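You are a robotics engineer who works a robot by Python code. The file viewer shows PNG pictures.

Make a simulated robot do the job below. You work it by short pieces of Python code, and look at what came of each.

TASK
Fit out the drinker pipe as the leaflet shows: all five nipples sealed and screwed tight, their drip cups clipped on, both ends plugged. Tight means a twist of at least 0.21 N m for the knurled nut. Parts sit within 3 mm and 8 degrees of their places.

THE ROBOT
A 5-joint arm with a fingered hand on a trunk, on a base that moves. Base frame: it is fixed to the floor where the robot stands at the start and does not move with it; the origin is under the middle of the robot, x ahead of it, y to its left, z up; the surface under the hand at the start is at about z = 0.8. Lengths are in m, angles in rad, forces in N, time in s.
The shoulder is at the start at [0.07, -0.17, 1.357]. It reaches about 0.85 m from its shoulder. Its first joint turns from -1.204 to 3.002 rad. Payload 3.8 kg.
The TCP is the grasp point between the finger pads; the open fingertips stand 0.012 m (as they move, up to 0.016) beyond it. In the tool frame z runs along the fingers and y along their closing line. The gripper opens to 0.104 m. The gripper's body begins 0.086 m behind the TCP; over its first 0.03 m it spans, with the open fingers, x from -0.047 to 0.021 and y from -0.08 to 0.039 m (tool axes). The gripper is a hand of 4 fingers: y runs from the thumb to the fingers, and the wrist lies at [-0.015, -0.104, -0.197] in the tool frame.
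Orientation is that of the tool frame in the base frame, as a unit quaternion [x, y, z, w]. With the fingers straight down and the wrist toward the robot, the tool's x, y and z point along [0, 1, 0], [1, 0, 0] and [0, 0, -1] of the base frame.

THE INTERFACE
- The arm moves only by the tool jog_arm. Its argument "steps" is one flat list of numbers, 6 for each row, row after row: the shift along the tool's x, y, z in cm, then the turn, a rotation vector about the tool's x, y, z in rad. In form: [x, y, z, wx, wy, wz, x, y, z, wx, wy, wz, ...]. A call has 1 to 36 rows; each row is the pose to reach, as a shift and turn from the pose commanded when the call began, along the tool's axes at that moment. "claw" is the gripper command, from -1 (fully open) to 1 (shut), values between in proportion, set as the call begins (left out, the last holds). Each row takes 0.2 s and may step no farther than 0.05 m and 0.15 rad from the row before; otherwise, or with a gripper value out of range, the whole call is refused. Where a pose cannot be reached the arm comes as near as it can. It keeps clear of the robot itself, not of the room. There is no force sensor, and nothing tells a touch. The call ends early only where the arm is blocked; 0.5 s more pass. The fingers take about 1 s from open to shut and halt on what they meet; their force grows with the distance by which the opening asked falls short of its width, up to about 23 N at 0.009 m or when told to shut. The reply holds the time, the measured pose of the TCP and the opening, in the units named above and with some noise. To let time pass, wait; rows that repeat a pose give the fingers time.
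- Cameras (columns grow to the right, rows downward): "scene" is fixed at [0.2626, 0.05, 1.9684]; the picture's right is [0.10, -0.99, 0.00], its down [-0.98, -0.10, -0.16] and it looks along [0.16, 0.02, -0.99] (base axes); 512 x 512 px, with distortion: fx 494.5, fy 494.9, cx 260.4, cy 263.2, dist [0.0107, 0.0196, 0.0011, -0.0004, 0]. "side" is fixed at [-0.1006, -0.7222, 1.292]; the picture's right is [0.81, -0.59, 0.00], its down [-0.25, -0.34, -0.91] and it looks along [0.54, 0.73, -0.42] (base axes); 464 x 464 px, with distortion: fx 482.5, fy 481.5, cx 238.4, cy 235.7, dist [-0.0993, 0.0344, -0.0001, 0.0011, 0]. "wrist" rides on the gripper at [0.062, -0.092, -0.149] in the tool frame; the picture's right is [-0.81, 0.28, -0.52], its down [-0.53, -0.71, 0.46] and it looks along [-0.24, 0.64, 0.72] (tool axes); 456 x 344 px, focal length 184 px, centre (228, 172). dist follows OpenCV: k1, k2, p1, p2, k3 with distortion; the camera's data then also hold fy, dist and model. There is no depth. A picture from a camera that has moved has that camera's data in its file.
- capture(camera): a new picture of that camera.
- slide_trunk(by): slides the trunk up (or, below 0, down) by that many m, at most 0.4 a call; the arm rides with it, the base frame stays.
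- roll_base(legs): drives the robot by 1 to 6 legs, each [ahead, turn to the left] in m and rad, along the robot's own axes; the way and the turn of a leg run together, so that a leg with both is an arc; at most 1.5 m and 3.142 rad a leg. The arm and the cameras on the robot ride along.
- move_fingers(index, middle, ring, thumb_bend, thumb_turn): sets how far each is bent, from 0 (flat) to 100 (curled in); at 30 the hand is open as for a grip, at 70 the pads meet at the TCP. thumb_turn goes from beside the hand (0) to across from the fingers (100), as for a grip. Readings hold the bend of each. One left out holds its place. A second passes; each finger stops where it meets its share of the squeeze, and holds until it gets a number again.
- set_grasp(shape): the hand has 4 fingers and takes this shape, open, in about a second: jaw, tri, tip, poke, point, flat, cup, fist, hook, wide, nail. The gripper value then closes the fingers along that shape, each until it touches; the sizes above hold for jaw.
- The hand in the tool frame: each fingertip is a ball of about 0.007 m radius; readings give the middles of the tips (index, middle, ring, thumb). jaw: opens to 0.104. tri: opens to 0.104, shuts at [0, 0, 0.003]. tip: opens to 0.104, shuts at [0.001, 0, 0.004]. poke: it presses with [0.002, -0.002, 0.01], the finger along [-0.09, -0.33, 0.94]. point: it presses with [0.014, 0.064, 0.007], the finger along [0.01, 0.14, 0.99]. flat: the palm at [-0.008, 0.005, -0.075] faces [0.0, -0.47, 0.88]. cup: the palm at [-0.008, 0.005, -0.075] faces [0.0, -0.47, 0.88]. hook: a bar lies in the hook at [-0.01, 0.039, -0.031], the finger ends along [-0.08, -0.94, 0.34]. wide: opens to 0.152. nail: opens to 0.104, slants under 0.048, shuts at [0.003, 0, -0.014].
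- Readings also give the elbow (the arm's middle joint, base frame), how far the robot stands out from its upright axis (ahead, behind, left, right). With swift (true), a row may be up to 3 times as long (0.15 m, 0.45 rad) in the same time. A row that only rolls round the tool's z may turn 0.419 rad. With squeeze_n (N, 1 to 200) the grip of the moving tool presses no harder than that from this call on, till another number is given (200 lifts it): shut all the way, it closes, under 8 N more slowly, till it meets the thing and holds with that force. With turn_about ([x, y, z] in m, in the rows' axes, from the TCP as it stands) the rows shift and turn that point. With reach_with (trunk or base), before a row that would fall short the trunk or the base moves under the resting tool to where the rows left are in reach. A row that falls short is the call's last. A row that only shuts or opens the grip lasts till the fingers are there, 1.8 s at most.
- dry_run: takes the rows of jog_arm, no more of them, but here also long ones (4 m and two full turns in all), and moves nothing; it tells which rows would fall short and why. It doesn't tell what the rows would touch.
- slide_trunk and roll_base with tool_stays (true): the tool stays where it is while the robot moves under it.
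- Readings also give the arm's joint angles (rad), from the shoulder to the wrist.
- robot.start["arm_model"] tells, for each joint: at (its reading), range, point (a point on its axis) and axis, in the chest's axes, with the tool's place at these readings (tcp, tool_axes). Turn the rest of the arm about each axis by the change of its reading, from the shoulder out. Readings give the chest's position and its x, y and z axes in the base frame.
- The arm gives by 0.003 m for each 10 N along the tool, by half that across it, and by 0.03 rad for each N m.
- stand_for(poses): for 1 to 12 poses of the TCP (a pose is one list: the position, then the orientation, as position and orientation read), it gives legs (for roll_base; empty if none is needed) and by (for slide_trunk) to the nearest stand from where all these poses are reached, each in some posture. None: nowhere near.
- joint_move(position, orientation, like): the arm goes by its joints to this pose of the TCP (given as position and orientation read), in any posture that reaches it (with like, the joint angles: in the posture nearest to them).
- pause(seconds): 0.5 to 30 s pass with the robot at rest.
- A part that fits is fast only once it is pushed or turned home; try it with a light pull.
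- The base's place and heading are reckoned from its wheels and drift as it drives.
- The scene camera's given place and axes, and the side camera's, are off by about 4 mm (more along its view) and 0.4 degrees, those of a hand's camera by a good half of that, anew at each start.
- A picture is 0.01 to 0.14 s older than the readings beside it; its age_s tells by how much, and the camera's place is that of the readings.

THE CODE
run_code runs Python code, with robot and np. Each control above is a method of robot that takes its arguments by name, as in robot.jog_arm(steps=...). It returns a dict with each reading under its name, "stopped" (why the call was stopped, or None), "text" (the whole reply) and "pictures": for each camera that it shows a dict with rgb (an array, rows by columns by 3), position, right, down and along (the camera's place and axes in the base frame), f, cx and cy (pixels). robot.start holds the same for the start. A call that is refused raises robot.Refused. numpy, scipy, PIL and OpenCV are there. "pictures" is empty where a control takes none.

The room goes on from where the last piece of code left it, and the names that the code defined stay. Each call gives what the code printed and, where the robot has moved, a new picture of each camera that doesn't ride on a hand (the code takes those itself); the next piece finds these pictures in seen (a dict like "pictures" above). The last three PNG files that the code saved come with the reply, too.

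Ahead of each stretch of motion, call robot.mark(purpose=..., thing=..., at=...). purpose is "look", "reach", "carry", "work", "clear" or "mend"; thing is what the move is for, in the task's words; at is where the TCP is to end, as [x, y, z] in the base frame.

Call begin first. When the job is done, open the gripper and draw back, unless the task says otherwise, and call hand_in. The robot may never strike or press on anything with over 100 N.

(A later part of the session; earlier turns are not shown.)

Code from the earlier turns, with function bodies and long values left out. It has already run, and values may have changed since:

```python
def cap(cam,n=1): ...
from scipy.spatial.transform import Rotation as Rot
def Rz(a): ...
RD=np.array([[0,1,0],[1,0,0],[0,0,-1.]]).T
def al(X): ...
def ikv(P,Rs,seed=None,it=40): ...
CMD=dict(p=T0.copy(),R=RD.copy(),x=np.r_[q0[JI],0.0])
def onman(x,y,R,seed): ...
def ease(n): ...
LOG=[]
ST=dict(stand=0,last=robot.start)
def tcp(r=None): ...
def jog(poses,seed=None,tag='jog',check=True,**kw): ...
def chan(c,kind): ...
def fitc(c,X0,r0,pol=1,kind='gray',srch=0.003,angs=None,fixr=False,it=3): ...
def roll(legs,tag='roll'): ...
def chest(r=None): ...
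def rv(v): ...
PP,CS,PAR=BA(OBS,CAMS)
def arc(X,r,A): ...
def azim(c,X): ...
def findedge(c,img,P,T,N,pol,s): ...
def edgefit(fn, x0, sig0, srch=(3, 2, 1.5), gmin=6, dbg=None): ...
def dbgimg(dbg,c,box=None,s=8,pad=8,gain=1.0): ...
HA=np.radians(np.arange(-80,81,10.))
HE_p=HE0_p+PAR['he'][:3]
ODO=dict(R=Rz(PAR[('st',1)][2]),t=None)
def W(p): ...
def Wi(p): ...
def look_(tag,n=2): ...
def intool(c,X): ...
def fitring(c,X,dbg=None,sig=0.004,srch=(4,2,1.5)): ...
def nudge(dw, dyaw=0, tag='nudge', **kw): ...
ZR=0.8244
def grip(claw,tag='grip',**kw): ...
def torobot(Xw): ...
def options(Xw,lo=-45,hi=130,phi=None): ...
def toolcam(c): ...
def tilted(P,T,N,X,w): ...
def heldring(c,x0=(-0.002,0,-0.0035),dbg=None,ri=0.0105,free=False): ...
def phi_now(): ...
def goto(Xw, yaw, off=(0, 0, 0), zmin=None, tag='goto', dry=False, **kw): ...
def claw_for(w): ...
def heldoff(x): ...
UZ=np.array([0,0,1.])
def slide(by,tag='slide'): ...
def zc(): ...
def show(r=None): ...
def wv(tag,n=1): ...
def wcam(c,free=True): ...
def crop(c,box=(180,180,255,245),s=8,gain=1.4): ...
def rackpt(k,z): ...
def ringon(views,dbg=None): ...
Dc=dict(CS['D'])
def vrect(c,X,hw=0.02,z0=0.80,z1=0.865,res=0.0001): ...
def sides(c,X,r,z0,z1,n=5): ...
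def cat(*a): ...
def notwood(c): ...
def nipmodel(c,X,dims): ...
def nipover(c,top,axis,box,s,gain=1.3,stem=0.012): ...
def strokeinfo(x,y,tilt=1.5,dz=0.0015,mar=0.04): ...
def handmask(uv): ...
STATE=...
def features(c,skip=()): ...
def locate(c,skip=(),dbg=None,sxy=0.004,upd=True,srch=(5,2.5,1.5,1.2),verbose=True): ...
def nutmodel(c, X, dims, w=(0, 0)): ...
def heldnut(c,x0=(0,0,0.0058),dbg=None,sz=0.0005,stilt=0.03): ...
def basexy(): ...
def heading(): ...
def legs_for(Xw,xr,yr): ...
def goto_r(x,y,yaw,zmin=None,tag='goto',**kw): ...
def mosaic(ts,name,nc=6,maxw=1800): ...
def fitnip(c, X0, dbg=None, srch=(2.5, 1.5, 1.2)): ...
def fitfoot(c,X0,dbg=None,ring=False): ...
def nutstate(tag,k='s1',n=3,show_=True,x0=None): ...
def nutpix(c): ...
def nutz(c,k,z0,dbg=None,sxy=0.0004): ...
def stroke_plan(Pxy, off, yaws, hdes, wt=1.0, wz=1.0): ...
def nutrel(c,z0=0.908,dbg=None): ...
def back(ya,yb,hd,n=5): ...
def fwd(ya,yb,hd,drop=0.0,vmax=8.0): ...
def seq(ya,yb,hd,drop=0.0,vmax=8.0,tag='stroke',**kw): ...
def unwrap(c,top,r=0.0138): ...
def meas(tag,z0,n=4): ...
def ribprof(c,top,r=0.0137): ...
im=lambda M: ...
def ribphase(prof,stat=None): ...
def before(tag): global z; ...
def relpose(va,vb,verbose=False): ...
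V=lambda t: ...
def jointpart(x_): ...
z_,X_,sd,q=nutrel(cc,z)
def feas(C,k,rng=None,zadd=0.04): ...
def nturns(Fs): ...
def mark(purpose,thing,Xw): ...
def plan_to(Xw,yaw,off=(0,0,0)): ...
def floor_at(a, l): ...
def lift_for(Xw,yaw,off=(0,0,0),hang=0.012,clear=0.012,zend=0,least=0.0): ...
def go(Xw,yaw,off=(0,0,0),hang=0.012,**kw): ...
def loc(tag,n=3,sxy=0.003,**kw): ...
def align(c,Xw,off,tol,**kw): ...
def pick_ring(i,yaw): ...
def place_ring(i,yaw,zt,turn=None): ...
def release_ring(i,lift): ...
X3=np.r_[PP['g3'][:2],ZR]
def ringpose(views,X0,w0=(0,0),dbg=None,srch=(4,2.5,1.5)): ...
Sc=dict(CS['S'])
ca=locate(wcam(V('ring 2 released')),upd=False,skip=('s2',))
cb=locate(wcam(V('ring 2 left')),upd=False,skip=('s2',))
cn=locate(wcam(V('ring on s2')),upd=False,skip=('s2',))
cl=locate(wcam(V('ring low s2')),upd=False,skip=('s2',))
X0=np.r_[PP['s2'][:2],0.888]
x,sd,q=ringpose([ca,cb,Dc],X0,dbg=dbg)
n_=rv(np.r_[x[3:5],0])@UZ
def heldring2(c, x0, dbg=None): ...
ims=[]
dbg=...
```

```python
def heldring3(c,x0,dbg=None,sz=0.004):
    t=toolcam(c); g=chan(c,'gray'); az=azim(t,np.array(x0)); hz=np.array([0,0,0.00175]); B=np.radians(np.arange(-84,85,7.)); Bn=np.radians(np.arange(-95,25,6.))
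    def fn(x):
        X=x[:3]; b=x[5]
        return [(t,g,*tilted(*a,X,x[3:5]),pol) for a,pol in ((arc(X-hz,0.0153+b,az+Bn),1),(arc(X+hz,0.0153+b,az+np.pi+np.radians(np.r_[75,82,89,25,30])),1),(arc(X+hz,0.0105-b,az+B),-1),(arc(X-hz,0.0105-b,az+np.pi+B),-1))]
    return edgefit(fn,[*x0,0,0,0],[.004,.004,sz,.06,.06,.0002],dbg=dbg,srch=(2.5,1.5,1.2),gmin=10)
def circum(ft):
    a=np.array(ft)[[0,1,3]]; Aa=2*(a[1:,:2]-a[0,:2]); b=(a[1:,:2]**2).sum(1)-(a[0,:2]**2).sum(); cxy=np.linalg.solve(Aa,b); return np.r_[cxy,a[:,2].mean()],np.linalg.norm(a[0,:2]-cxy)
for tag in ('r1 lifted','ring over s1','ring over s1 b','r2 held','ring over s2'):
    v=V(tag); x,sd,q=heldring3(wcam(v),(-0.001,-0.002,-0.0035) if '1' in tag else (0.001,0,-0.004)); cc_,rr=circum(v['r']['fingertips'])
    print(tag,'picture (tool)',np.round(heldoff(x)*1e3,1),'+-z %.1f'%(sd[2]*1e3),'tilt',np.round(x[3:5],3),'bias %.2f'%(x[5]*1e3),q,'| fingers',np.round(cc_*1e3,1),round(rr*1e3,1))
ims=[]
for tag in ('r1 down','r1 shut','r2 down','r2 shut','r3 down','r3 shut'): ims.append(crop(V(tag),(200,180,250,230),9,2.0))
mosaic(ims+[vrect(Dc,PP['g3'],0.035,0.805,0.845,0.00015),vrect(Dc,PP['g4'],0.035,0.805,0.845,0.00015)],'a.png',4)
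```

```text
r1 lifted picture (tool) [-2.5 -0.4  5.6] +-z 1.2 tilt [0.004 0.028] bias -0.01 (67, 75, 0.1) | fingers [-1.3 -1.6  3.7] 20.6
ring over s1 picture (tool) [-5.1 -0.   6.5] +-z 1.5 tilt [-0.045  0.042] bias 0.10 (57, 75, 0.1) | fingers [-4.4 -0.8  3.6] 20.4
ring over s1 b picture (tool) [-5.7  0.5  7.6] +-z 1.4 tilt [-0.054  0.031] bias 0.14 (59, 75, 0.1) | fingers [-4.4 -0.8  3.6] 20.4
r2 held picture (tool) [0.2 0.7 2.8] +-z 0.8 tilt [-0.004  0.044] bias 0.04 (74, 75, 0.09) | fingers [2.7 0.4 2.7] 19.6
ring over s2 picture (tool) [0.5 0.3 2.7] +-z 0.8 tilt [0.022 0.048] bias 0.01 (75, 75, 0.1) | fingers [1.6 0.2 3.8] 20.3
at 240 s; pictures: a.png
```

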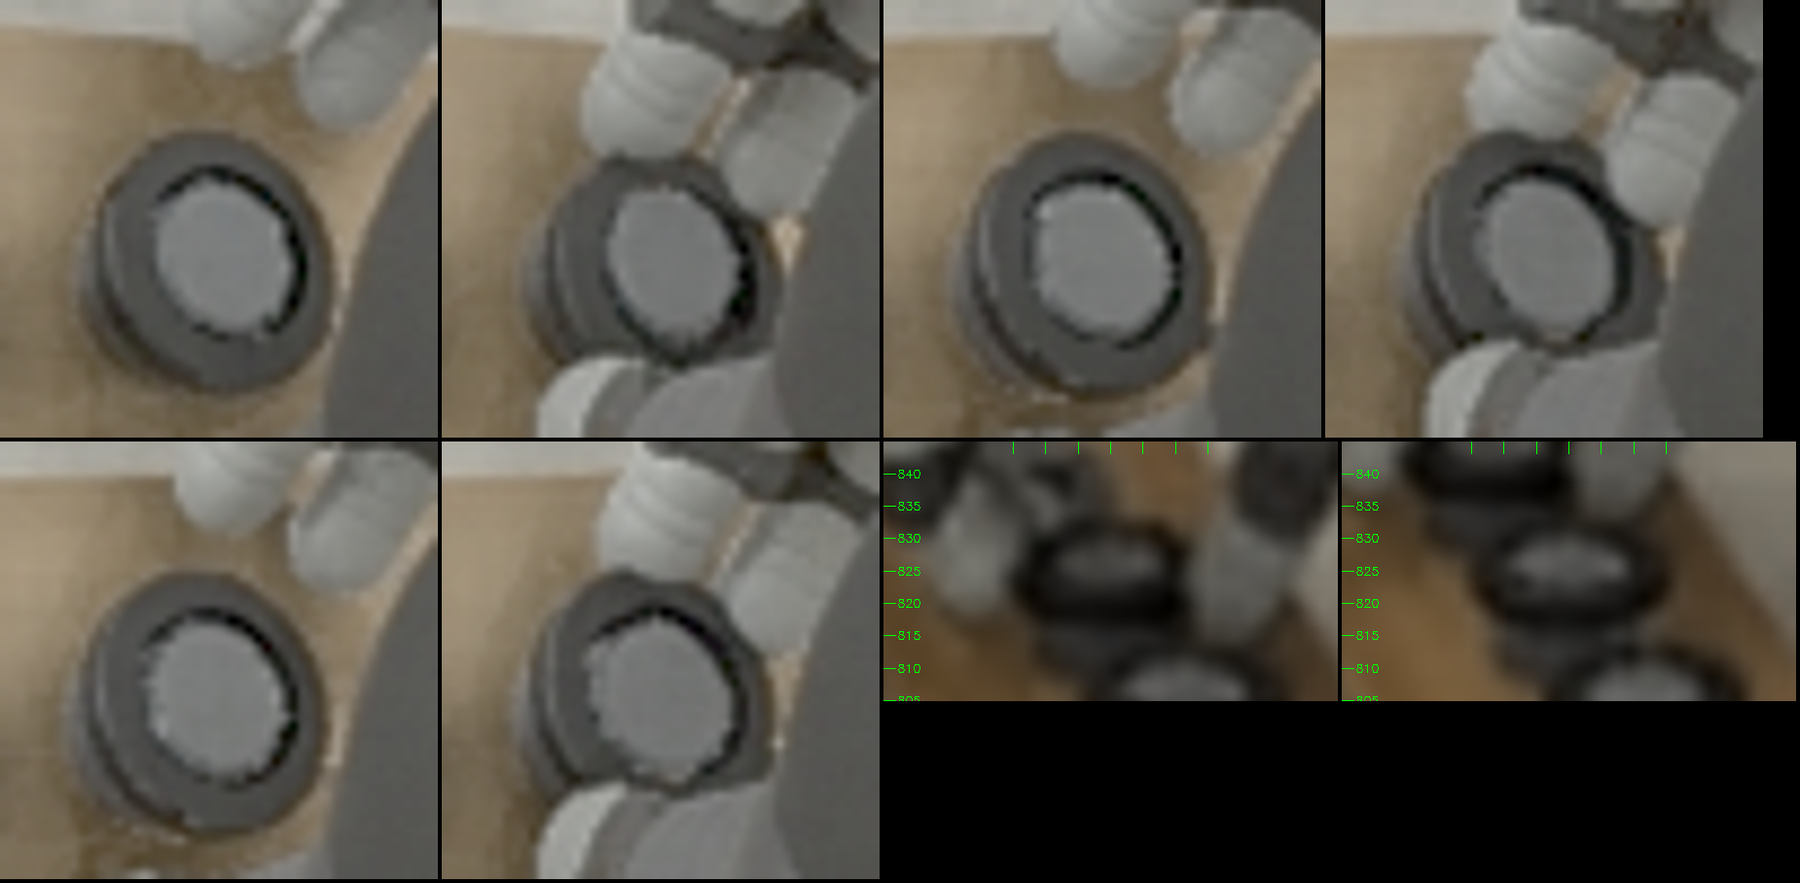

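```python
FT=[]
def ringest(c,x0,dbg=None,dark=False):
    f=[tuple(np.ravel(t)) for t in FT]; f=np.array(list(dict.fromkeys(f))).reshape(-1,4,3)[-3:].mean(0); cc_,rr=circum(f)
    x,sd,q=heldring3(c,x0,dbg=dbg,sz=0.003); h=heldoff(x); v=h-HE_p; v/=v[2]; sz=max(sd[2],0.0007)
    # slide along the viewing ray: picture size, fingertip centre and the usual height
    w=np.array([1/sz**2,(v[0]**2+v[1]**2)/0.0008**2,1/0.0012**2]); t=np.array([0,((cc_[:2]-[0.0004,0]-h[:2])@v[:2])/(v[:2]@v[:2]),0.0034-h[2]])
    out=h+v*(w@t/w.sum()); print('   ring picture',np.round(h*1e3,1),'fingers',np.round(cc_*1e3,1),'->',np.round(out*1e3,1),'tilt',np.round(x[3:5],3),q)
    return out,x,q
def place_ring(i,yaw,dphi=0.0,lift=None):
    S=PP[f's{i}']; mark('carry',f'sealing ring {i}',S); ims=[]; FT.clear()
    slide(lift if lift else lift_for(S,yaw,zend=0.94,least=0.03)); FT.append(ST['last']['fingertips'])
    if dphi: roll([[0,np.radians(dphi)]]); FT.append(ST['last']['fingertips'])
    c=loc(f'r{i} held',sxy=0.005,srch=(6,3,1.5,1.2)); HR,x,q=ringest(c,(0,0,-0.0035))
    go(S,yaw,HR); FT.append(ST['last']['fingertips'])
    if zc()>0.975: slide(0.945-zc()); FT.append(ST['last']['fingertips'])
    c=loc(f'ring over s{i}',4); dbg=[]; HR2,x,q=ringest(c,x[:3],dbg); ims.append(dbgimg(dbg,c,(175,180,250,250),6,gain=1.4))
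    if q[0]<40 or np.abs(x[3:5]).max()>0.12: mosaic(ims,'a.png'); raise RuntimeError('ring pose')
    v=HR2-HE_p; v/=v[2]; HR=HR2+v*0.5*(HR[2]-HR2[2])
    Xh=0.5*(fitc(c,S,0.00575)[0]+S)
    z,_=align(c,Xh,HR,0.0005); slide(0.8928+0.0055+HR[2]-z)
    for k in range(3):
        c=loc(f'ring low s{i}',4,upd=False); Xh,r,e=fitc(c,S,0.0055,srch=0.0015,angs=np.degrees(azim(c,S))+np.arange(60,301,7.5)); Xh=0.35*Xh+0.65*S
        y,sd,q=heldring2(c,np.r_[HR[1],HR[0],-HR[2],x[3:5]]); print('   low ring',np.round(y[::-1]*1e3,1),'was',np.round(HR*1e3,1),q)
        H2_=np.r_[0.5*(HR[:2]+y[::-1]),HR[2]] if q[0]>25 else HR
        z,moved=align(c,Xh,H2_,0.0006)
        if not moved: break
    ims.append(crop(c,(175,180,250,250),6))
    slide(0.8908-z); c=loc(f'ring on s{i}',upd=False); ims.append(crop(c,(175,180,250,250),6,1.7)); Dc['rgb']=cap('side',8)['rgb']; ims.append(vrect(Dc,S,0.03,0.865,0.915,0.00012))
    mosaic(ims,'a.png'); return ims
options(PP['s3'],phi=np.radians(-11))
ims=place_ring(3,40,-11,lift=0.19); show(); print(ST['last']['fingertips'])
```

```text
robot xy [ 0.29   -0.5342] phi 73 -45:0.480 -40:0.488 -35:0.496 -30:0.502 -25:0.505 -20:0.506 -15:0.506 -10:0.505 -5:0.502 0:0.498 5:0.494 10:0.489 15:0.483 20:0.478 25:0.471 30:0.465 35:0.458 40:0.451 45:0.445 50:0.438
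   ring picture [0.7 0.2 2.9] fingers [1.1 0.8 3.4] -> [0.6 0.4 3.2] tilt [-0.007  0.042] (73, 75, 0.08)
   ring picture [0.2 1.1 4.4] fingers [1.1 0.8 3.4] -> [0.4 0.8 4. ] tilt [-0.013  0.032] (74, 75, 0.1)
   off 1.5 mm [-1.9 -0.7 48.9]
   low ring [1.  0.7] was [0.5 0.6 3.6] (36, 46, 0.1)
   off 1.0 mm [-0.7 -0.7  6.1]
   low ring [0.7 0.7] was [0.5 0.6 3.6] (31, 46, 0.12)
   off 0.6 mm [0.3 0.6 6.1]
   low ring [0.7 0.7] was [0.5 0.6 3.6] (32, 46, 0.19)
   off 0.5 mm [0.2 0.5 6.1]
t 249.1 table [0.5267 0.1305 0.8893] zc 0.8919 dz -2.6 yaw_t 112.5 rad [ 0.007  0.006 -0.005] w 0.0252 bend [60.0, 61.0, 100.0, 60.0, 100.0]
[[0.0089, 0.0204, 0.0033], [-0.0086, 0.0191, 0.0027], [-0.0252, -0.0051, -0.063], [0.0013, -0.0201, 0.0032]]
at 249 s; pictures: scene, side, a.png
```

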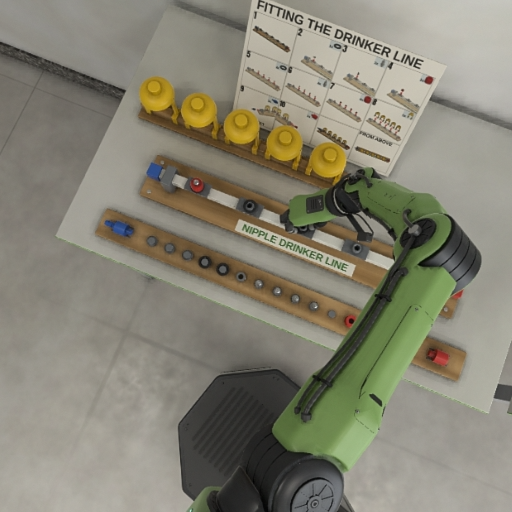

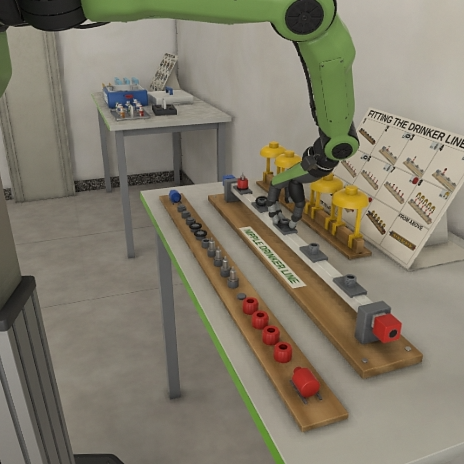

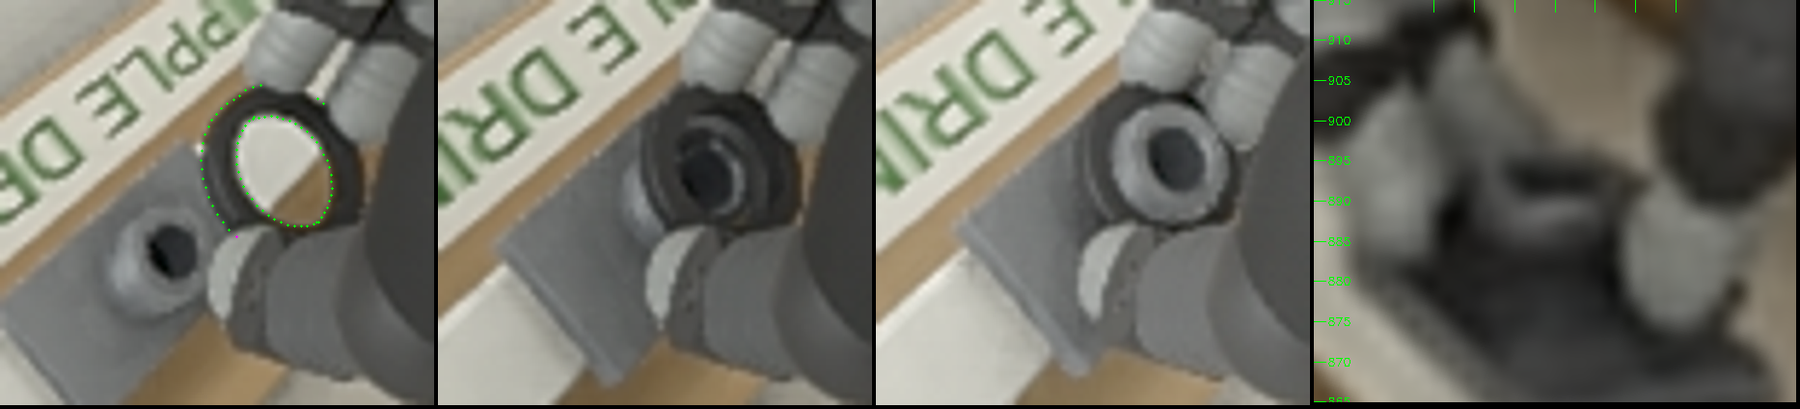

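```python
def release_ring(i,lift):
    S=PP[f's{i}']; mark('clear',f'sealing ring {i}',S+[0,0,lift]); grip(claw_for(0.044)); ca=loc(f'ring {i} released',upd=False); i1=crop(ca,(175,180,250,250),6)
    slide(lift); cb=loc(f'ring {i} left'); STATE[f's{i}']=1
    dbg=[]; x,sd,q=ringon([(ca,S),(cb,S)],dbg); ok=q[0]>=36 and 0.8795<x[2]<0.8835; print('   ring on saddle',i,np.round(x*1e3,1),q,'OK' if ok else 'NOT SEATED')
    Dc['rgb']=cap('side',8)['rgb']
    return [i1,dbgimg(dbg,cb,s=9,gain=1.4),vrect(Dc,S,0.025,0.865,0.905,0.00012)],ok
options(PP['s2'],0,40)
ims,ok=release_ring(3,0.03)
mark('mend','sealing ring 2',PP['s2']); GP=np.array([0.0,0.0011,0])
go(PP['s2'],17,GP,claw=claw_for(0.0185)); 
if zc()>0.95: slide(0.925-zc())
show(); print(ST['last']['fingertips'])
c=loc('over ring 2'); print(intool(c,PP['s2'])*1e3); ims.append(crop(c,(175,180,250,250),6))
mosaic(ims,'a.png')
```

```text
robot xy [ 0.4114 -0.4965] phi 73 0:0.412 5:0.410 10:0.407 15:0.403 20:0.398 25:0.393 30:0.387 35:0.380 40:0.373
   ring on saddle 3 [  0.2  -0.  881.2] (46, 68, 0.1) OK
t 253.9 table [0.5215 0.2585 0.9232] zc 0.9250 dz -1.8 yaw_t 89.6 rad [ 0.014  0.003 -0.003] w 0.0174 bend [63.0, 63.0, 95.0, 64.0, 100.0]
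[[0.0088, 0.0162, 0.004], [-0.0085, 0.0161, 0.0038], [-0.025, -0.0069, -0.0552], [-0.0004, -0.0166, 0.003]]
[-2.3702  0.6104 31.089 ]
at 254 s; pictures: scene, side, a.png
```

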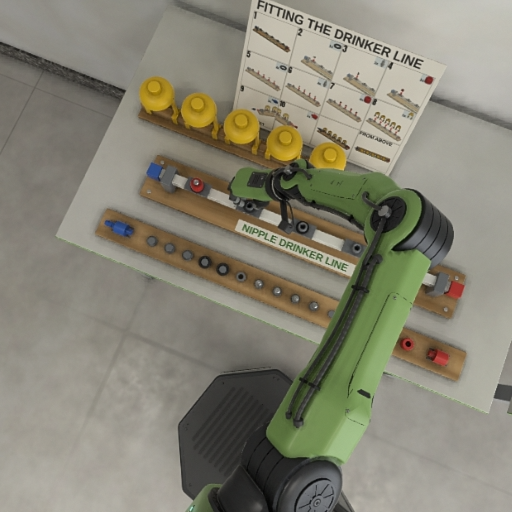

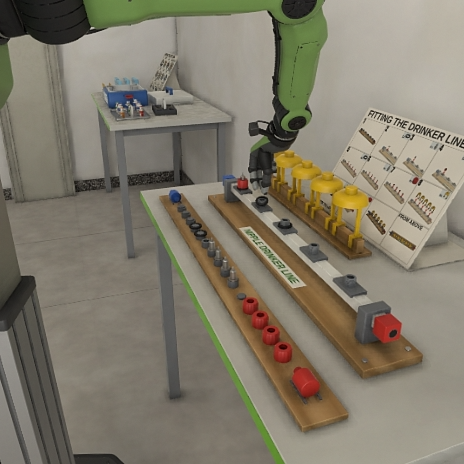

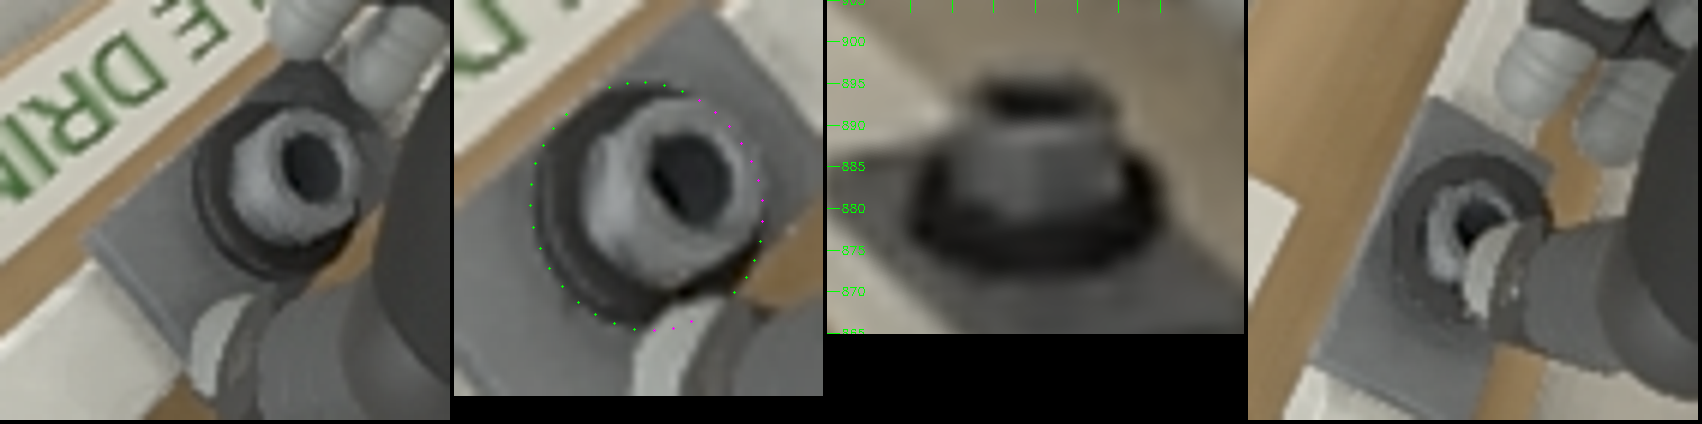

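```python
z,_=align(c,PP['s2'],np.array([0,0.0015,0]),0.0008); slide(0.900-z); show(); print(ST['last']['fingertips'])
c=loc('press ring 2 a',upd=False); print(intool(c,PP['s2'])*1e3); Dc['rgb']=cap('side',8)['rgb']
mosaic([crop(c,(185,180,250,245),8,1.7),vrect(Dc,PP['s2'],0.03,0.865,0.915,0.00012)],'a.png')
```

```text
off 2.2 mm [-2.4 -0.9 31.1]
t 255.4 table [0.5229 0.2582 0.898 ] zc 0.9011 dz -3.1 yaw_t 89.5 rad [ 0.014  0.002 -0.003] w 0.0174 bend [63.0, 63.0, 95.0, 64.0, 100.0]
[[0.0088, 0.0162, 0.004], [-0.0085, 0.0161, 0.0038], [-0.025, -0.0069, -0.0552], [-0.0004, -0.0166, 0.003]]
[0.1837 1.1901 7.0155]
at 255 s; pictures: scene, side, a.png
```

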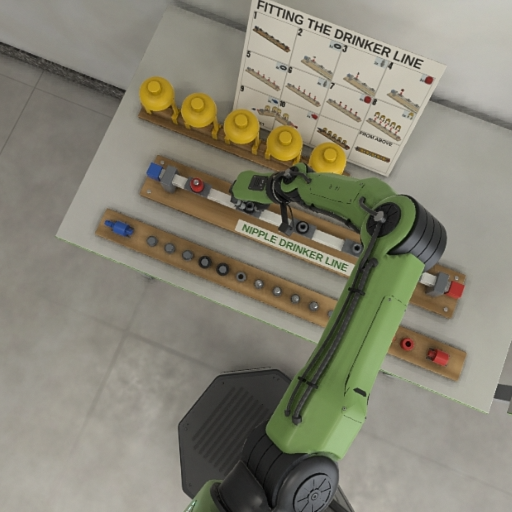

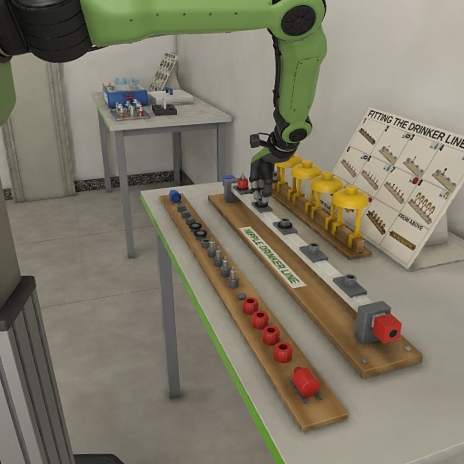

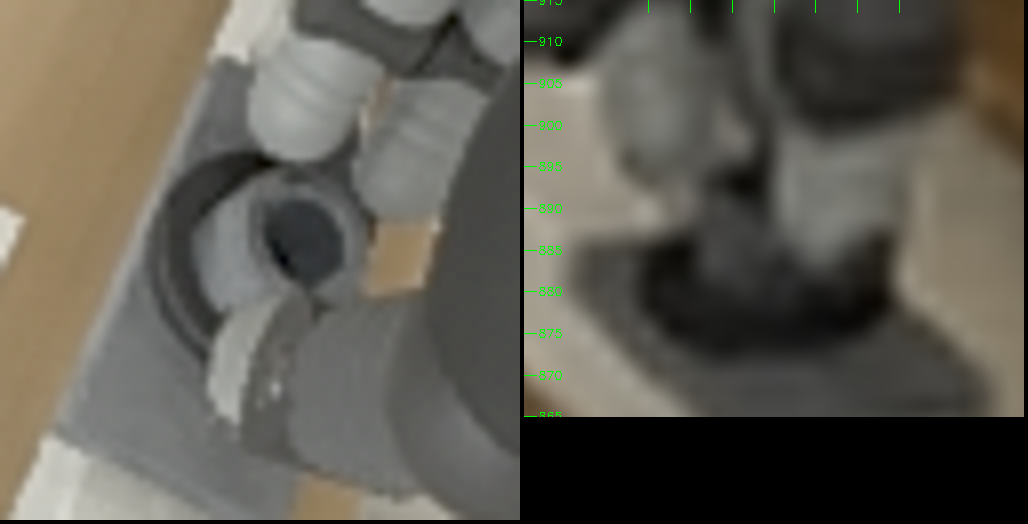

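```python
def readcmd():
    def tips(row):
        return np.array(robot.dry_run(steps=[float(v) for v in row])['fingertips at the last pose, as now bent (base frame)'])
    t0=tips([0]*6); tz=tips([0,0,-200,0,0,0]); tx=tips([200,0,0,0,0,0])
    ez=-(tz-t0).mean(0)/2; ex=(tx-t0).mean(0)/2; ez/=np.linalg.norm(ez); ex-=ez*(ex@ez); ex/=np.linalg.norm(ex); R=np.c_[ex,np.cross(ez,ex),ez]
    ft=np.array(ST['last']['fingertips']); p=(t0-ft@R.T).mean(0); return p,R
p,R=readcmd(); cc,B=chest(); pm,Rm=tcp()
print('cmd - mine',(B.T@(p-cc)-CMD['p'])*1e3,Rot.from_matrix(B.T@R@CMD['R'].T).as_rotvec()*1e3)
print('meas - cmd',B.T@(pm-p)*1e3,Rot.from_matrix(B.T@Rm@R.T@B).as_rotvec()*1e3)
print('H',ST['H'],cc,ST['last']['trunk travel left (down, up)'],ST['last']['chest axes'])
X_,m=ikv([B.T@(p-cc)],B.T@R,seed=np.r_[CMD['x'][:5],0]); print(X_,ST['last']['joint angles'])
```

```text
Traceback (most recent call last):
  File "code83", line 8, in <module>
    p,R=readcmd(); cc,B=chest(); pm,Rm=tcp()
        ~~~~~~~^^
  File "code83", line 5, in readcmd
    t0=tips([0]*6); tz=tips([0,0,-200,0,0,0]); tx=tips([200,0,0,0,0,0])
                       ~~~~^^^^^^^^^^^^^^^^^^
  File "code83", line 4, in tips
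    return np.array(robot.dry_run(steps=[float(v) for v in row])['fingertips at the last pose, as now bent (base frame)'])
                    ~~~~~~~~~~~~~^^^^^^^^^^^^^^^^^^^^^^^^^^^^^^^
Refused: -200.0 is not a number from -150 to 150
at 255 s; pictures: scene, side
```

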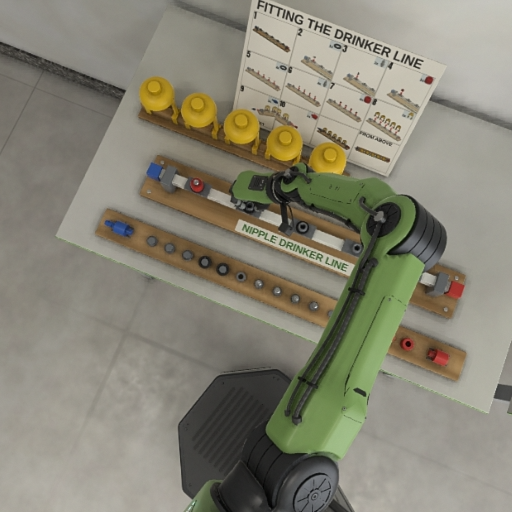

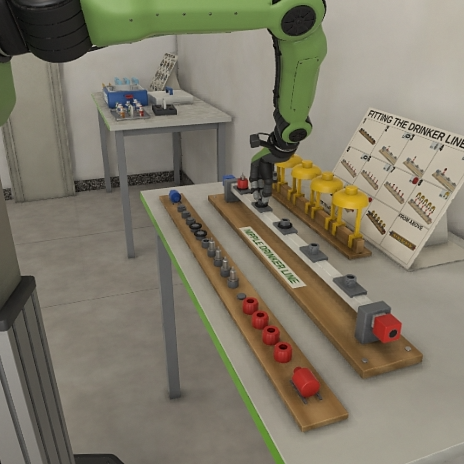

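```python
def readcmd():
    def tips(row):
        return np.array(robot.dry_run(steps=[float(v) for v in row])['fingertips at the last pose, as now bent (base frame)'])
    t0=tips([0]*6); tz=tips([0,0,-140,0,0,0]); tx=tips([140,0,0,0,0,0])
    ez=-(tz-t0).mean(0); ex=(tx-t0).mean(0); ez/=np.linalg.norm(ez); ex-=ez*(ex@ez); ex/=np.linalg.norm(ex); R=np.c_[ex,np.cross(ez,ex),ez]
    ft=np.array(ST['last']['fingertips']); p=(t0-ft@R.T).mean(0); return p,R
p,R=readcmd(); cc,B=chest(); pm,Rm=tcp()
print('cmd - mine',(B.T@(p-cc)-CMD['p'])*1e3,Rot.from_matrix(B.T@R@CMD['R'].T).as_rotvec()*1e3)
print('meas - cmd',B.T@(pm-p)*1e3,Rot.from_matrix(B.T@Rm@R.T@B).as_rotvec()*1e3)
print('H',ST['H'],cc,ST['last']['trunk travel left (down, up)'],ST['last']['chest axes'])
X_,m=ikv([B.T@(p-cc)],B.T@R,seed=np.r_[CMD['x'][:5],0]); print(X_,ST['last']['joint angles'])
```

```text
cmd - mine [-1.2144  0.3833  1.2134] [ 8.8482  3.344  -3.7499]
meas - cmd [ 0.9892  0.958  -0.9603] [ 5.585  -0.913   1.1665]
H 1.3007292865315696 [-0.0654  0.0295  1.2976] [-0.752, 0.188] [[0.5489, 0.8359, 0.0001], [-0.8359, 0.5489, -0.0001], [-0.0001, -0.0001, 1.0]]
[[-0.9135  1.7574  1.5265  0.2296  1.5295  0.0016]] [-0.911, 1.756, 0.0, 1.525, 0.0, 0.234, 1.532]
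at 255 s; pictures: scene, side
```

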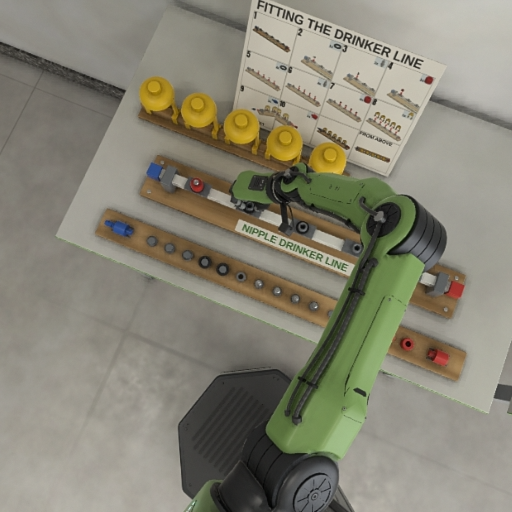

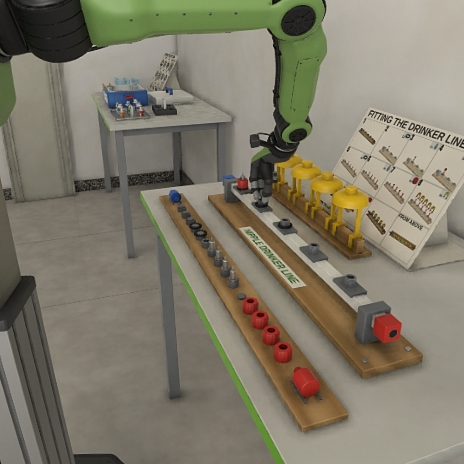

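```python
def sync():
    p,R=readcmd(); cc,B=chest(); z0=zc(); pn=B.T@(p-cc); Rn=B.T@R
    X_,m=ikv([pn],Rn,seed=np.r_[CMD['x'][:5],0]); pn[2]-=0.5*X_[0,5]
    dp=pn-CMD['p']; dr=Rot.from_matrix(Rn@CMD['R'].T).magnitude()
    if np.linalg.norm(dp)>0.004 or dr>0.012: print('   sync',np.round(dp*1e3,1),round(dr,4))
    CMD['p'],CMD['R'],CMD['x']=pn,Rn,X_[0]; ST['H']+=z0-zc()
def go(Xw,yaw,off=(0,0,0),hang=0.012,**kw):
    sync(); o,sd,P=plan_to(Xw,yaw,off); gap=min(z-hang-floor_at(a,l) for a,l,z in P)
    if gap<0.006: raise RuntimeError('path too low %.3f'%gap)
    return jog(o,sd,'goto',**kw)
def loc(tag,n=3,sxy=0.003,**kw):
    c=locate(look_(tag,n),sxy=sxy,verbose=False,**kw); ST['H']+=0.8*(c['tool'][0][2]-zc()); return c
def path_to(x,y,yaw,n=None,vs=0.03,vr=0.10,R1=None):
    pa=CMD['p'];Ra=CMD['R']; Rb=Rz(yaw)@RD if R1 is None else R1
    rv_=Rot.from_matrix(Rb@Ra.T).as_rotvec()
    def mk(ts):
        seed=CMD['x'].copy(); seed[5]=-pa[2]; out=[];ms=[]
        for t in ts:
            R=Rot.from_rotvec(rv_*t).as_matrix()@Ra
            p,seed,m=onman(pa[0]+(x-pa[0])*t,pa[1]+(y-pa[1])*t,R,seed); out.append((p,R)); ms.append(m)
        return out,ms,seed
    if n is None:
        for n in range(1,37):
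            if n>1 and n<max(np.hypot(x-pa[0],y-pa[1])/vs,np.linalg.norm(rv_)/vr): continue
            o,ms,seed=mk(ease(n)); st=np.linalg.norm(np.diff([pa]+[p for p,R in o],axis=0),axis=1).max(); sr=np.linalg.norm(rv_)*np.diff(np.r_[0,ease(n)]).max()
            if st<=min(0.048,vs*1.25) and sr<=min(0.145,vr*1.25): return o,ms,seed
    return mk(ease(n))
def nudge(dw,dyaw=0,tag='nudge',**kw):
    c,B=chest(); d=B.T@ODO['R'].T@np.r_[dw[:2],0]; R=Rz(dyaw)@CMD['R']; p0=CMD['p'].copy()
    seed=CMD['x'].copy(); seed[5]=-p0[2]; pa,seed,m=onman(p0[0],p0[1],CMD['R'],seed); pb,seed,m=onman(p0[0]+d[0],p0[1]+d[1],R,seed)
    if m<0.01: raise RuntimeError('margin')
    jog([(p0+pb-pa,R)],seed,tag,check=False,**kw); return pb[2]-pa[2]
X4=np.r_[PP['g4'][:2],ZR]; options(X4,50,100)
mark('clear','sealing ring 2',PP['s2']+[0,0,0.04]); ca=c
slide(0.035); cb=loc('ring 2 mended'); dbg=[]; x,sd,q=ringon([(ca,PP['s2']),(cb,PP['s2'])],dbg); print(np.round(x*1e3,1),q); Dc['rgb']=cap('side',8)['rgb']
ims=[dbgimg(dbg,cb,s=9,gain=1.4),vrect(Dc,PP['s2'],0.025,0.865,0.905,0.00012)]
mosaic(ims,'a.png')
```

```text
robot xy [ 0.4209 -0.3383] phi 73 50:0.353 55:0.348 60:0.343 65:0.338 70:0.332 75:0.327 80:0.322 85:0.317 90:0.313 95:0.310 100:0.309
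[ -0.3   0.9 880.2] (44, 68, 0.11)
at 256 s; pictures: scene, side, a.png
```

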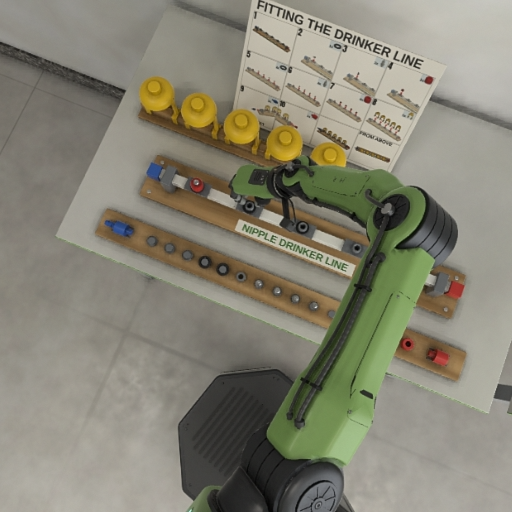

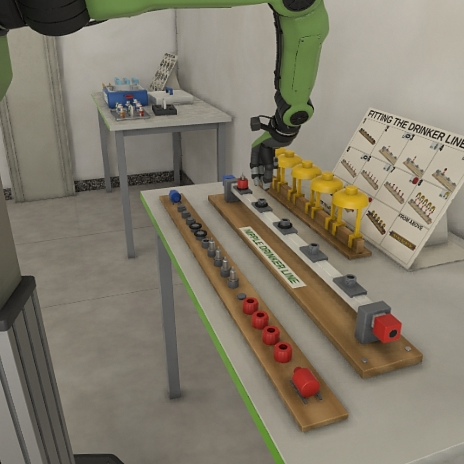

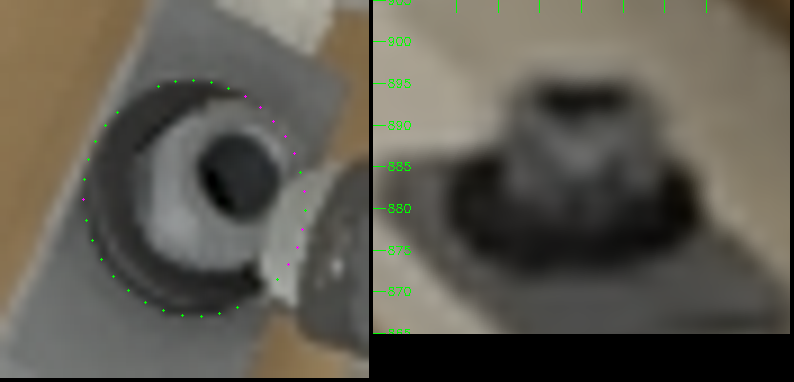

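```python
import inspect
def pick_ring(i,yaw):
    X=np.r_[PP[f'g{i}'][:2],ZR]; mark('reach',f'sealing ring {i}',X); G=np.array([0.0003,0.0003,0.0033])
    go(X,yaw,G,claw=claw_for(0.044))
    if zc()>0.93: slide(0.87-zc())
    c=loc(f'over r{i}'); z,_=align(c,X,G,0.0013); slide(0.8273-z)
    c=loc(f'r{i} down',upd=False); v=intool(c,X); print('   ring in tool',np.round(v*1e3,1))
    if np.linalg.norm(v[:2]-G[:2])>0.0028 or abs(v[2]-G[2])>0.0017: raise RuntimeError('not centred')
    grip(claw_for(0.020),squeeze_n=6); STATE[f'r{i}']='gone'; print('   grip',ST['last']['grip_width'])
    if not 0.020<ST['last']['grip_width']<0.029: raise RuntimeError('grip')
    return v[2]
_align=align
def align(c,Xw,off,tol,**kw): return _align(c,Xw,off,max(tol,0.00075),**kw)
options(PP['s4'],-20,50)
pick_ring(4,70)
ims=place_ring(4,22); show(); print(ST['last']['fingertips'])
```

```text
robot xy [ 0.1651 -0.5738] phi 73 -20:0.595 -15:0.585 -10:0.575 -5:0.565 0:0.555 5:0.546 10:0.536 15:0.527 20:0.518 25:0.509 30:0.500
   off 1.4 mm [-1.3  0.5 42.5]
   ring in tool [0.3 1.1 2.3]
   grip 0.024
   ring picture [ 0.6 -1.   1.4] fingers [ 0.2 -1.2  3.4] -> [ 0.4 -0.7  1.9] tilt [-0.007  0.008] (74, 75, 0.09)
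   ring picture [ 0.5 -1.2  1.1] fingers [ 0.2 -1.2  3.4] -> [ 0.2 -0.8  1.8] tilt [-0.009  0.013] (72, 75, 0.1)
   off 1.2 mm [ 0.3  1.3 46. ]
   low ring [ 0.2 -0.7] was [ 0.2 -0.7  1.9] (36, 46, 0.2)
   off 0.2 mm [ 0.1 -0.2  5.9]
t 272.8 table [ 0.5257 -0.0001  0.8897] zc 0.8904 dz -0.7 yaw_t 95.0 rad [0.001 0.005 0.003] w 0.0233 bend [62.0, 64.0, 100.0, 61.0, 100.0]
[[0.0093, 0.0183, 0.0037], [-0.01, 0.0155, 0.0032], [-0.0245, -0.0034, -0.0649], [0.0004, -0.0208, 0.004]]
at 273 s; pictures: scene, side, a.png
```

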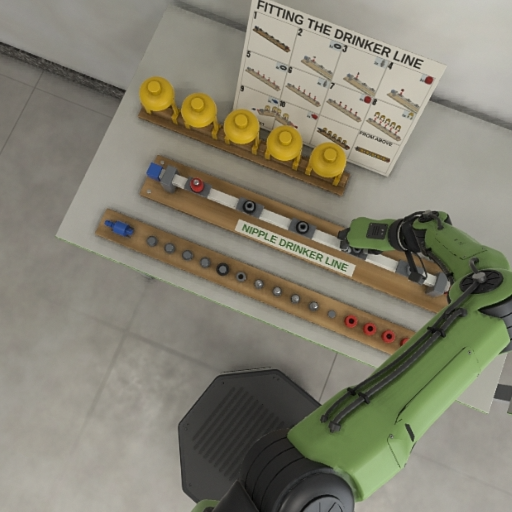

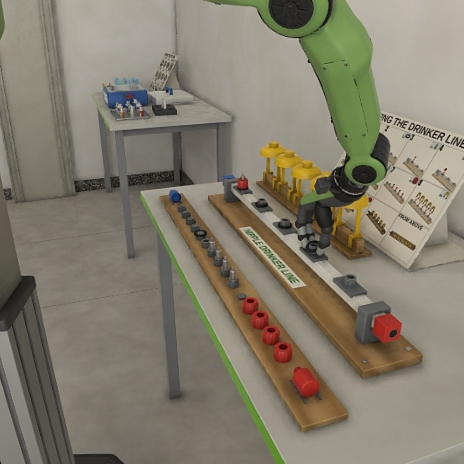

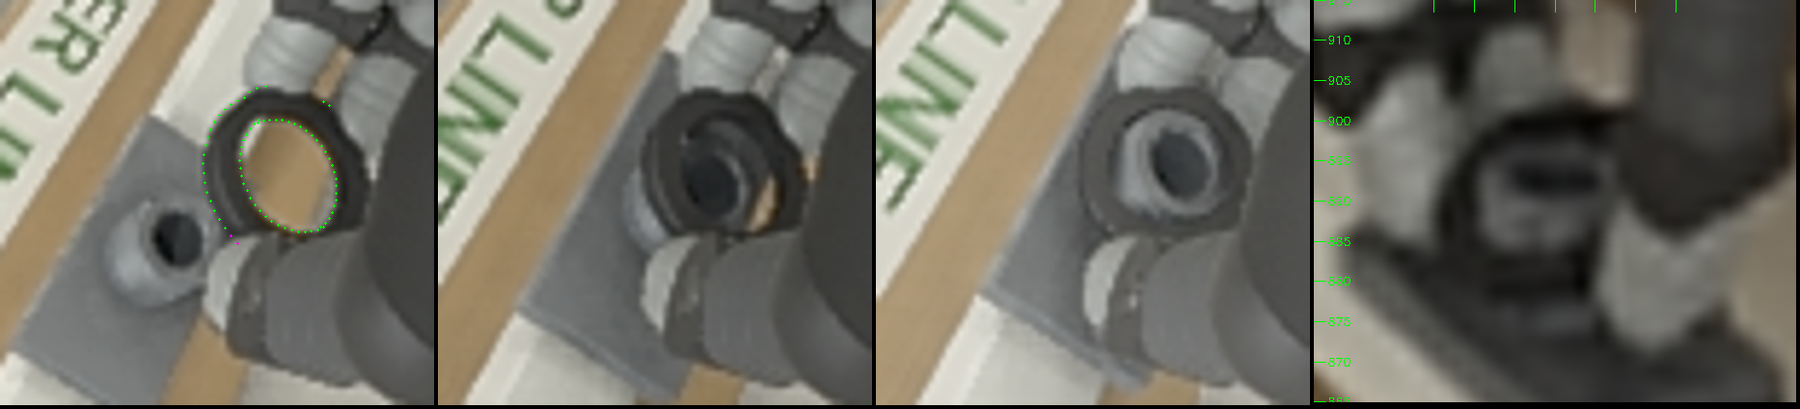

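```python
S=PP['s4']; mark('clear','sealing ring 4',S); grip(claw_for(0.040)); ca=loc('ring 4 released',4,upd=False); Dc['rgb']=cap('side',8)['rgb']
best=None
for z0,w0 in ((0.881,(0,0)),(0.889,(0.35,-0.1)),(0.889,(0.3,0.2))):
    dbg=[]; x,sd,q=ringpose([ca],np.r_[S[:2],z0],w0,dbg=dbg); n_=rv(np.r_[x[3:5],0])@UZ; print(z0+x[2],q,'normal in tool',ca['tool'][1].T@n_)
mosaic([crop(ca,(185,180,250,245),8,1.7),vrect(Dc,S,0.03,0.865,0.915,0.00012)],'a.png')
```

```text
0.879582373779473 (13, 34, 0.42) normal in tool [ 0.1499  0.1047 -0.9831]
0.8886482327237168 (20, 34, 0.15) normal in tool [ 0.1026 -0.4013 -0.9102]
0.8885039046244003 (19, 34, 0.15) normal in tool [ 0.083  -0.4147 -0.9062]
at 274 s; pictures: scene, side, a.png
```

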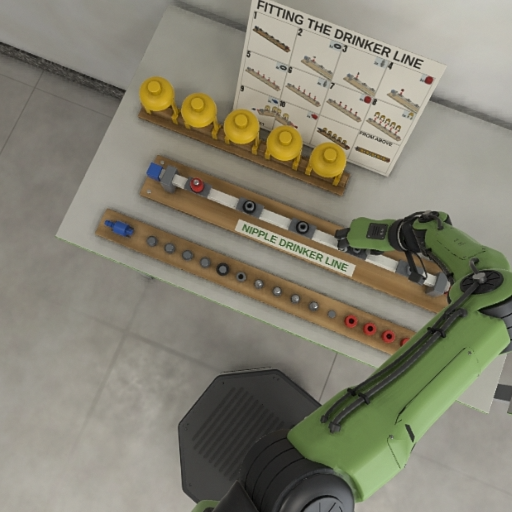

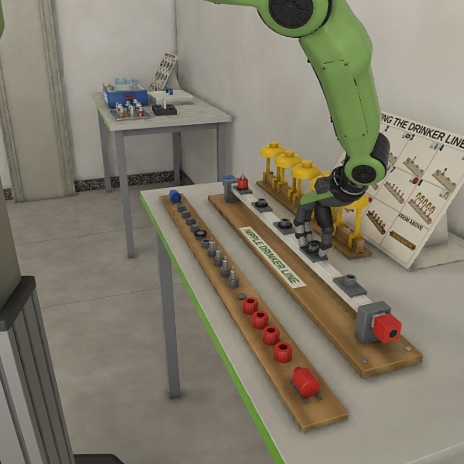

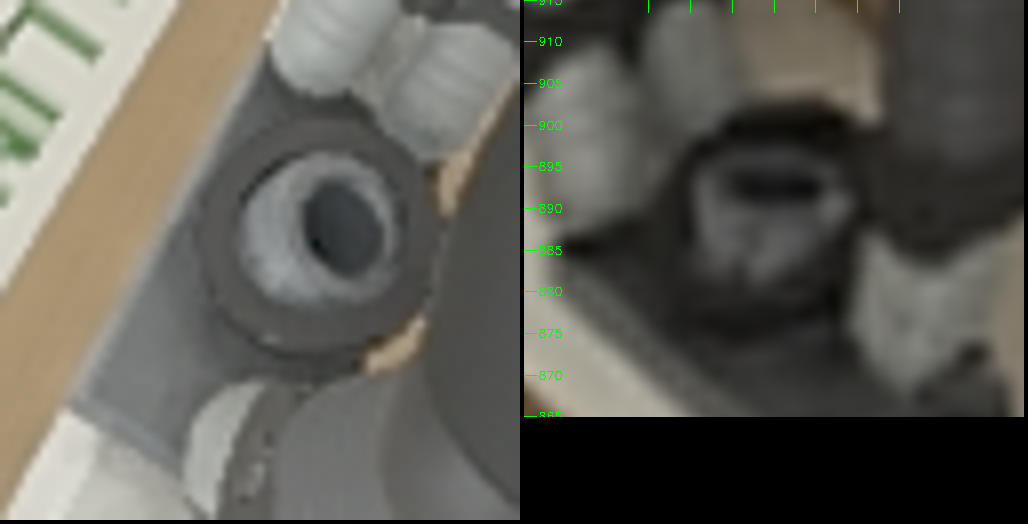

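```python
mark('mend','sealing ring 4',S)
slide(0.910-zc()); c=loc('over ring 4',upd=False); p,R=c['tool']; d=S-(p+R@np.array([0,0.0015,0])); print(R.T@d*1e3)
dz=nudge(d,claw=claw_for(0.0185)); slide(0.8985-zc()); show(); print(ST['last']['fingertips'])
ca=loc('press ring 4',upd=False); print(intool(ca,S)*1e3)
X5=np.r_[PP['g5'][:2],ZR]; mark('clear','sealing ring 4',S+[0,0,0.04]); slide(0.03); cb=loc('ring 4 mended'); STATE['s4']=1
dbg=[]; x,sd,q=ringon([(ca,S),(cb,S)],dbg); print(np.round(x*1e3,1),q); Dc['rgb']=cap('side',8)['rgb']
mosaic([crop(ca,(185,180,250,245),6,1.7),dbgimg(dbg,cb,s=9,gain=1.4),vrect(Dc,S,0.025,0.865,0.905,0.00012)],'a.png')
options(X5,50,100)
```

```text
[ 0.3895 -1.833  16.5177]
t 276.5 table [ 0.5252 -0.0025  0.899 ] zc 0.8985 dz 0.5 yaw_t 95.0 rad [0.001 0.003 0.003] w 0.0199 bend [65.0, 62.0, 95.0, 62.0, 100.0]
[[0.0096, 0.0148, 0.0026], [-0.009, 0.0187, 0.0043], [-0.0251, -0.0069, -0.0561], [0.0005, -0.0165, 0.0028]]
[-0.0465  1.0253  6.3843]
[  0.4   0.8 883.8] (30, 68, 0.26)
robot xy [ 0.3762 -0.351 ] phi 73 50:0.398 55:0.395 60:0.392 65:0.389 70:0.385 75:0.382 80:0.379 85:0.377 90:0.375 95:0.374 100:0.375
at 278 s; pictures: scene, side, a.png
```

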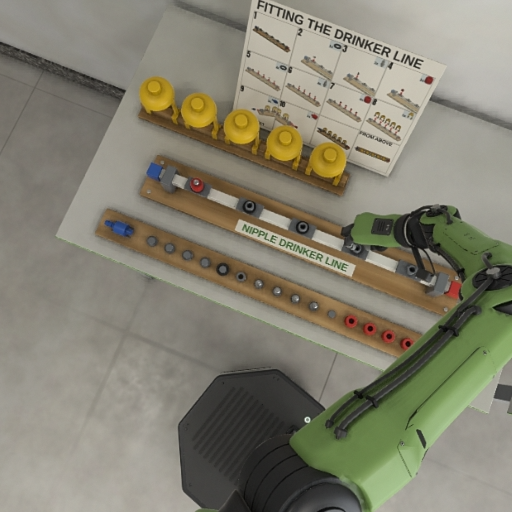

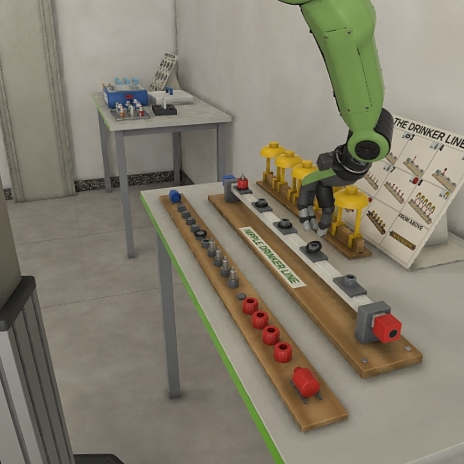

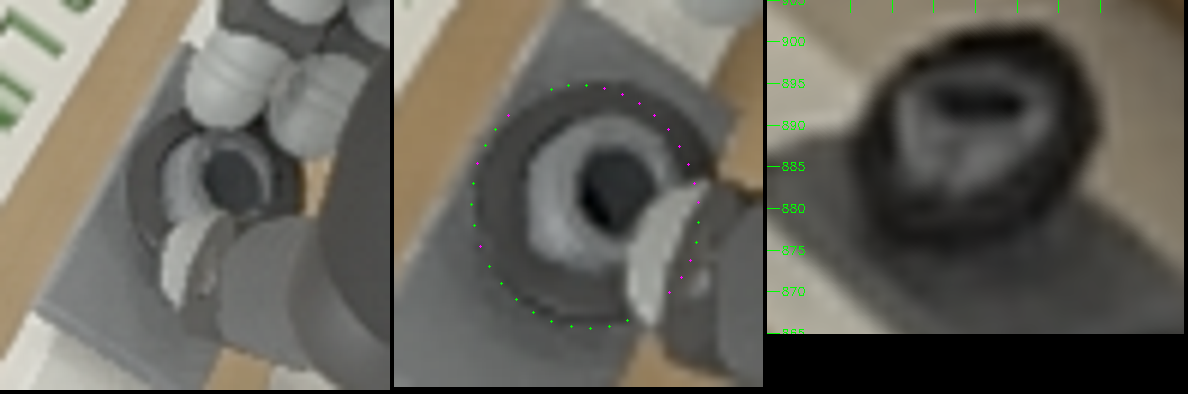

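```python
Dc['rgb']=cap('side',16)['rgb']; cb=loc('ring 4 hooked',8,upd=False,skip=('s4',))
dbg=[]; X0=np.r_[S[:2],0.889]; x,sd,q=ringpose([cb,Dc],X0,(0.3,-0.2),dbg=dbg); print(x*1e3,sd*1e3,q)
n_=rv(np.r_[x[3:5],0])@UZ; Xr=X0+x[:3]; R=cb['tool'][1]; print('tilt',np.degrees(np.arccos(n_[2])),'normal table',al(n_),'tool',R.T@n_,'centre from boss (tool)',R.T@(Xr-S)*1e3)
hdir=-n_[:2]/np.linalg.norm(n_[:2]); u=np.r_[hdir*n_[2],np.linalg.norm(n_[:2])]
for nm,P_ in (('outer top',Xr+0.0153*u+0.00175*n_),('inner bottom',Xr+0.0105*u-0.00175*n_),('low inner top',Xr-0.0105*u+0.00175*n_)): print(nm,'radius',(P_-S)[:2]@hdir*1e3,'z',P_[2])
print('high side in tool',np.degrees(np.arctan2(*(R.T@np.r_[hdir,0])[:2])))
mosaic([dbgimg(dbg,cb,s=12,gain=1.6),dbgimg(dbg,Dc,s=20,gain=1.6,pad=5)],'a.png')
```

```text
[   0.3226   -0.2127   -1.2809  294.2152 -257.8972] [ 0.2524  0.1868  0.404  22.7991 25.5042] (39, 68, 0.28)
tilt 22.416752475458097 normal table [-0.1613 -0.3456  0.9244] tool [ 0.1959 -0.3338 -0.9221] centre from boss (tool) [-0.3856 -0.126   5.0807]
outer top radius 13.529178294539316 z 0.8951714007423833
inner bottom radius 10.426584731746164 z 0.8901054444472584
low inner top radius -10.321233727735242 z 0.8853328110889959
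high side in tool -30.0360666384319
at 278 s; pictures: a.png
```

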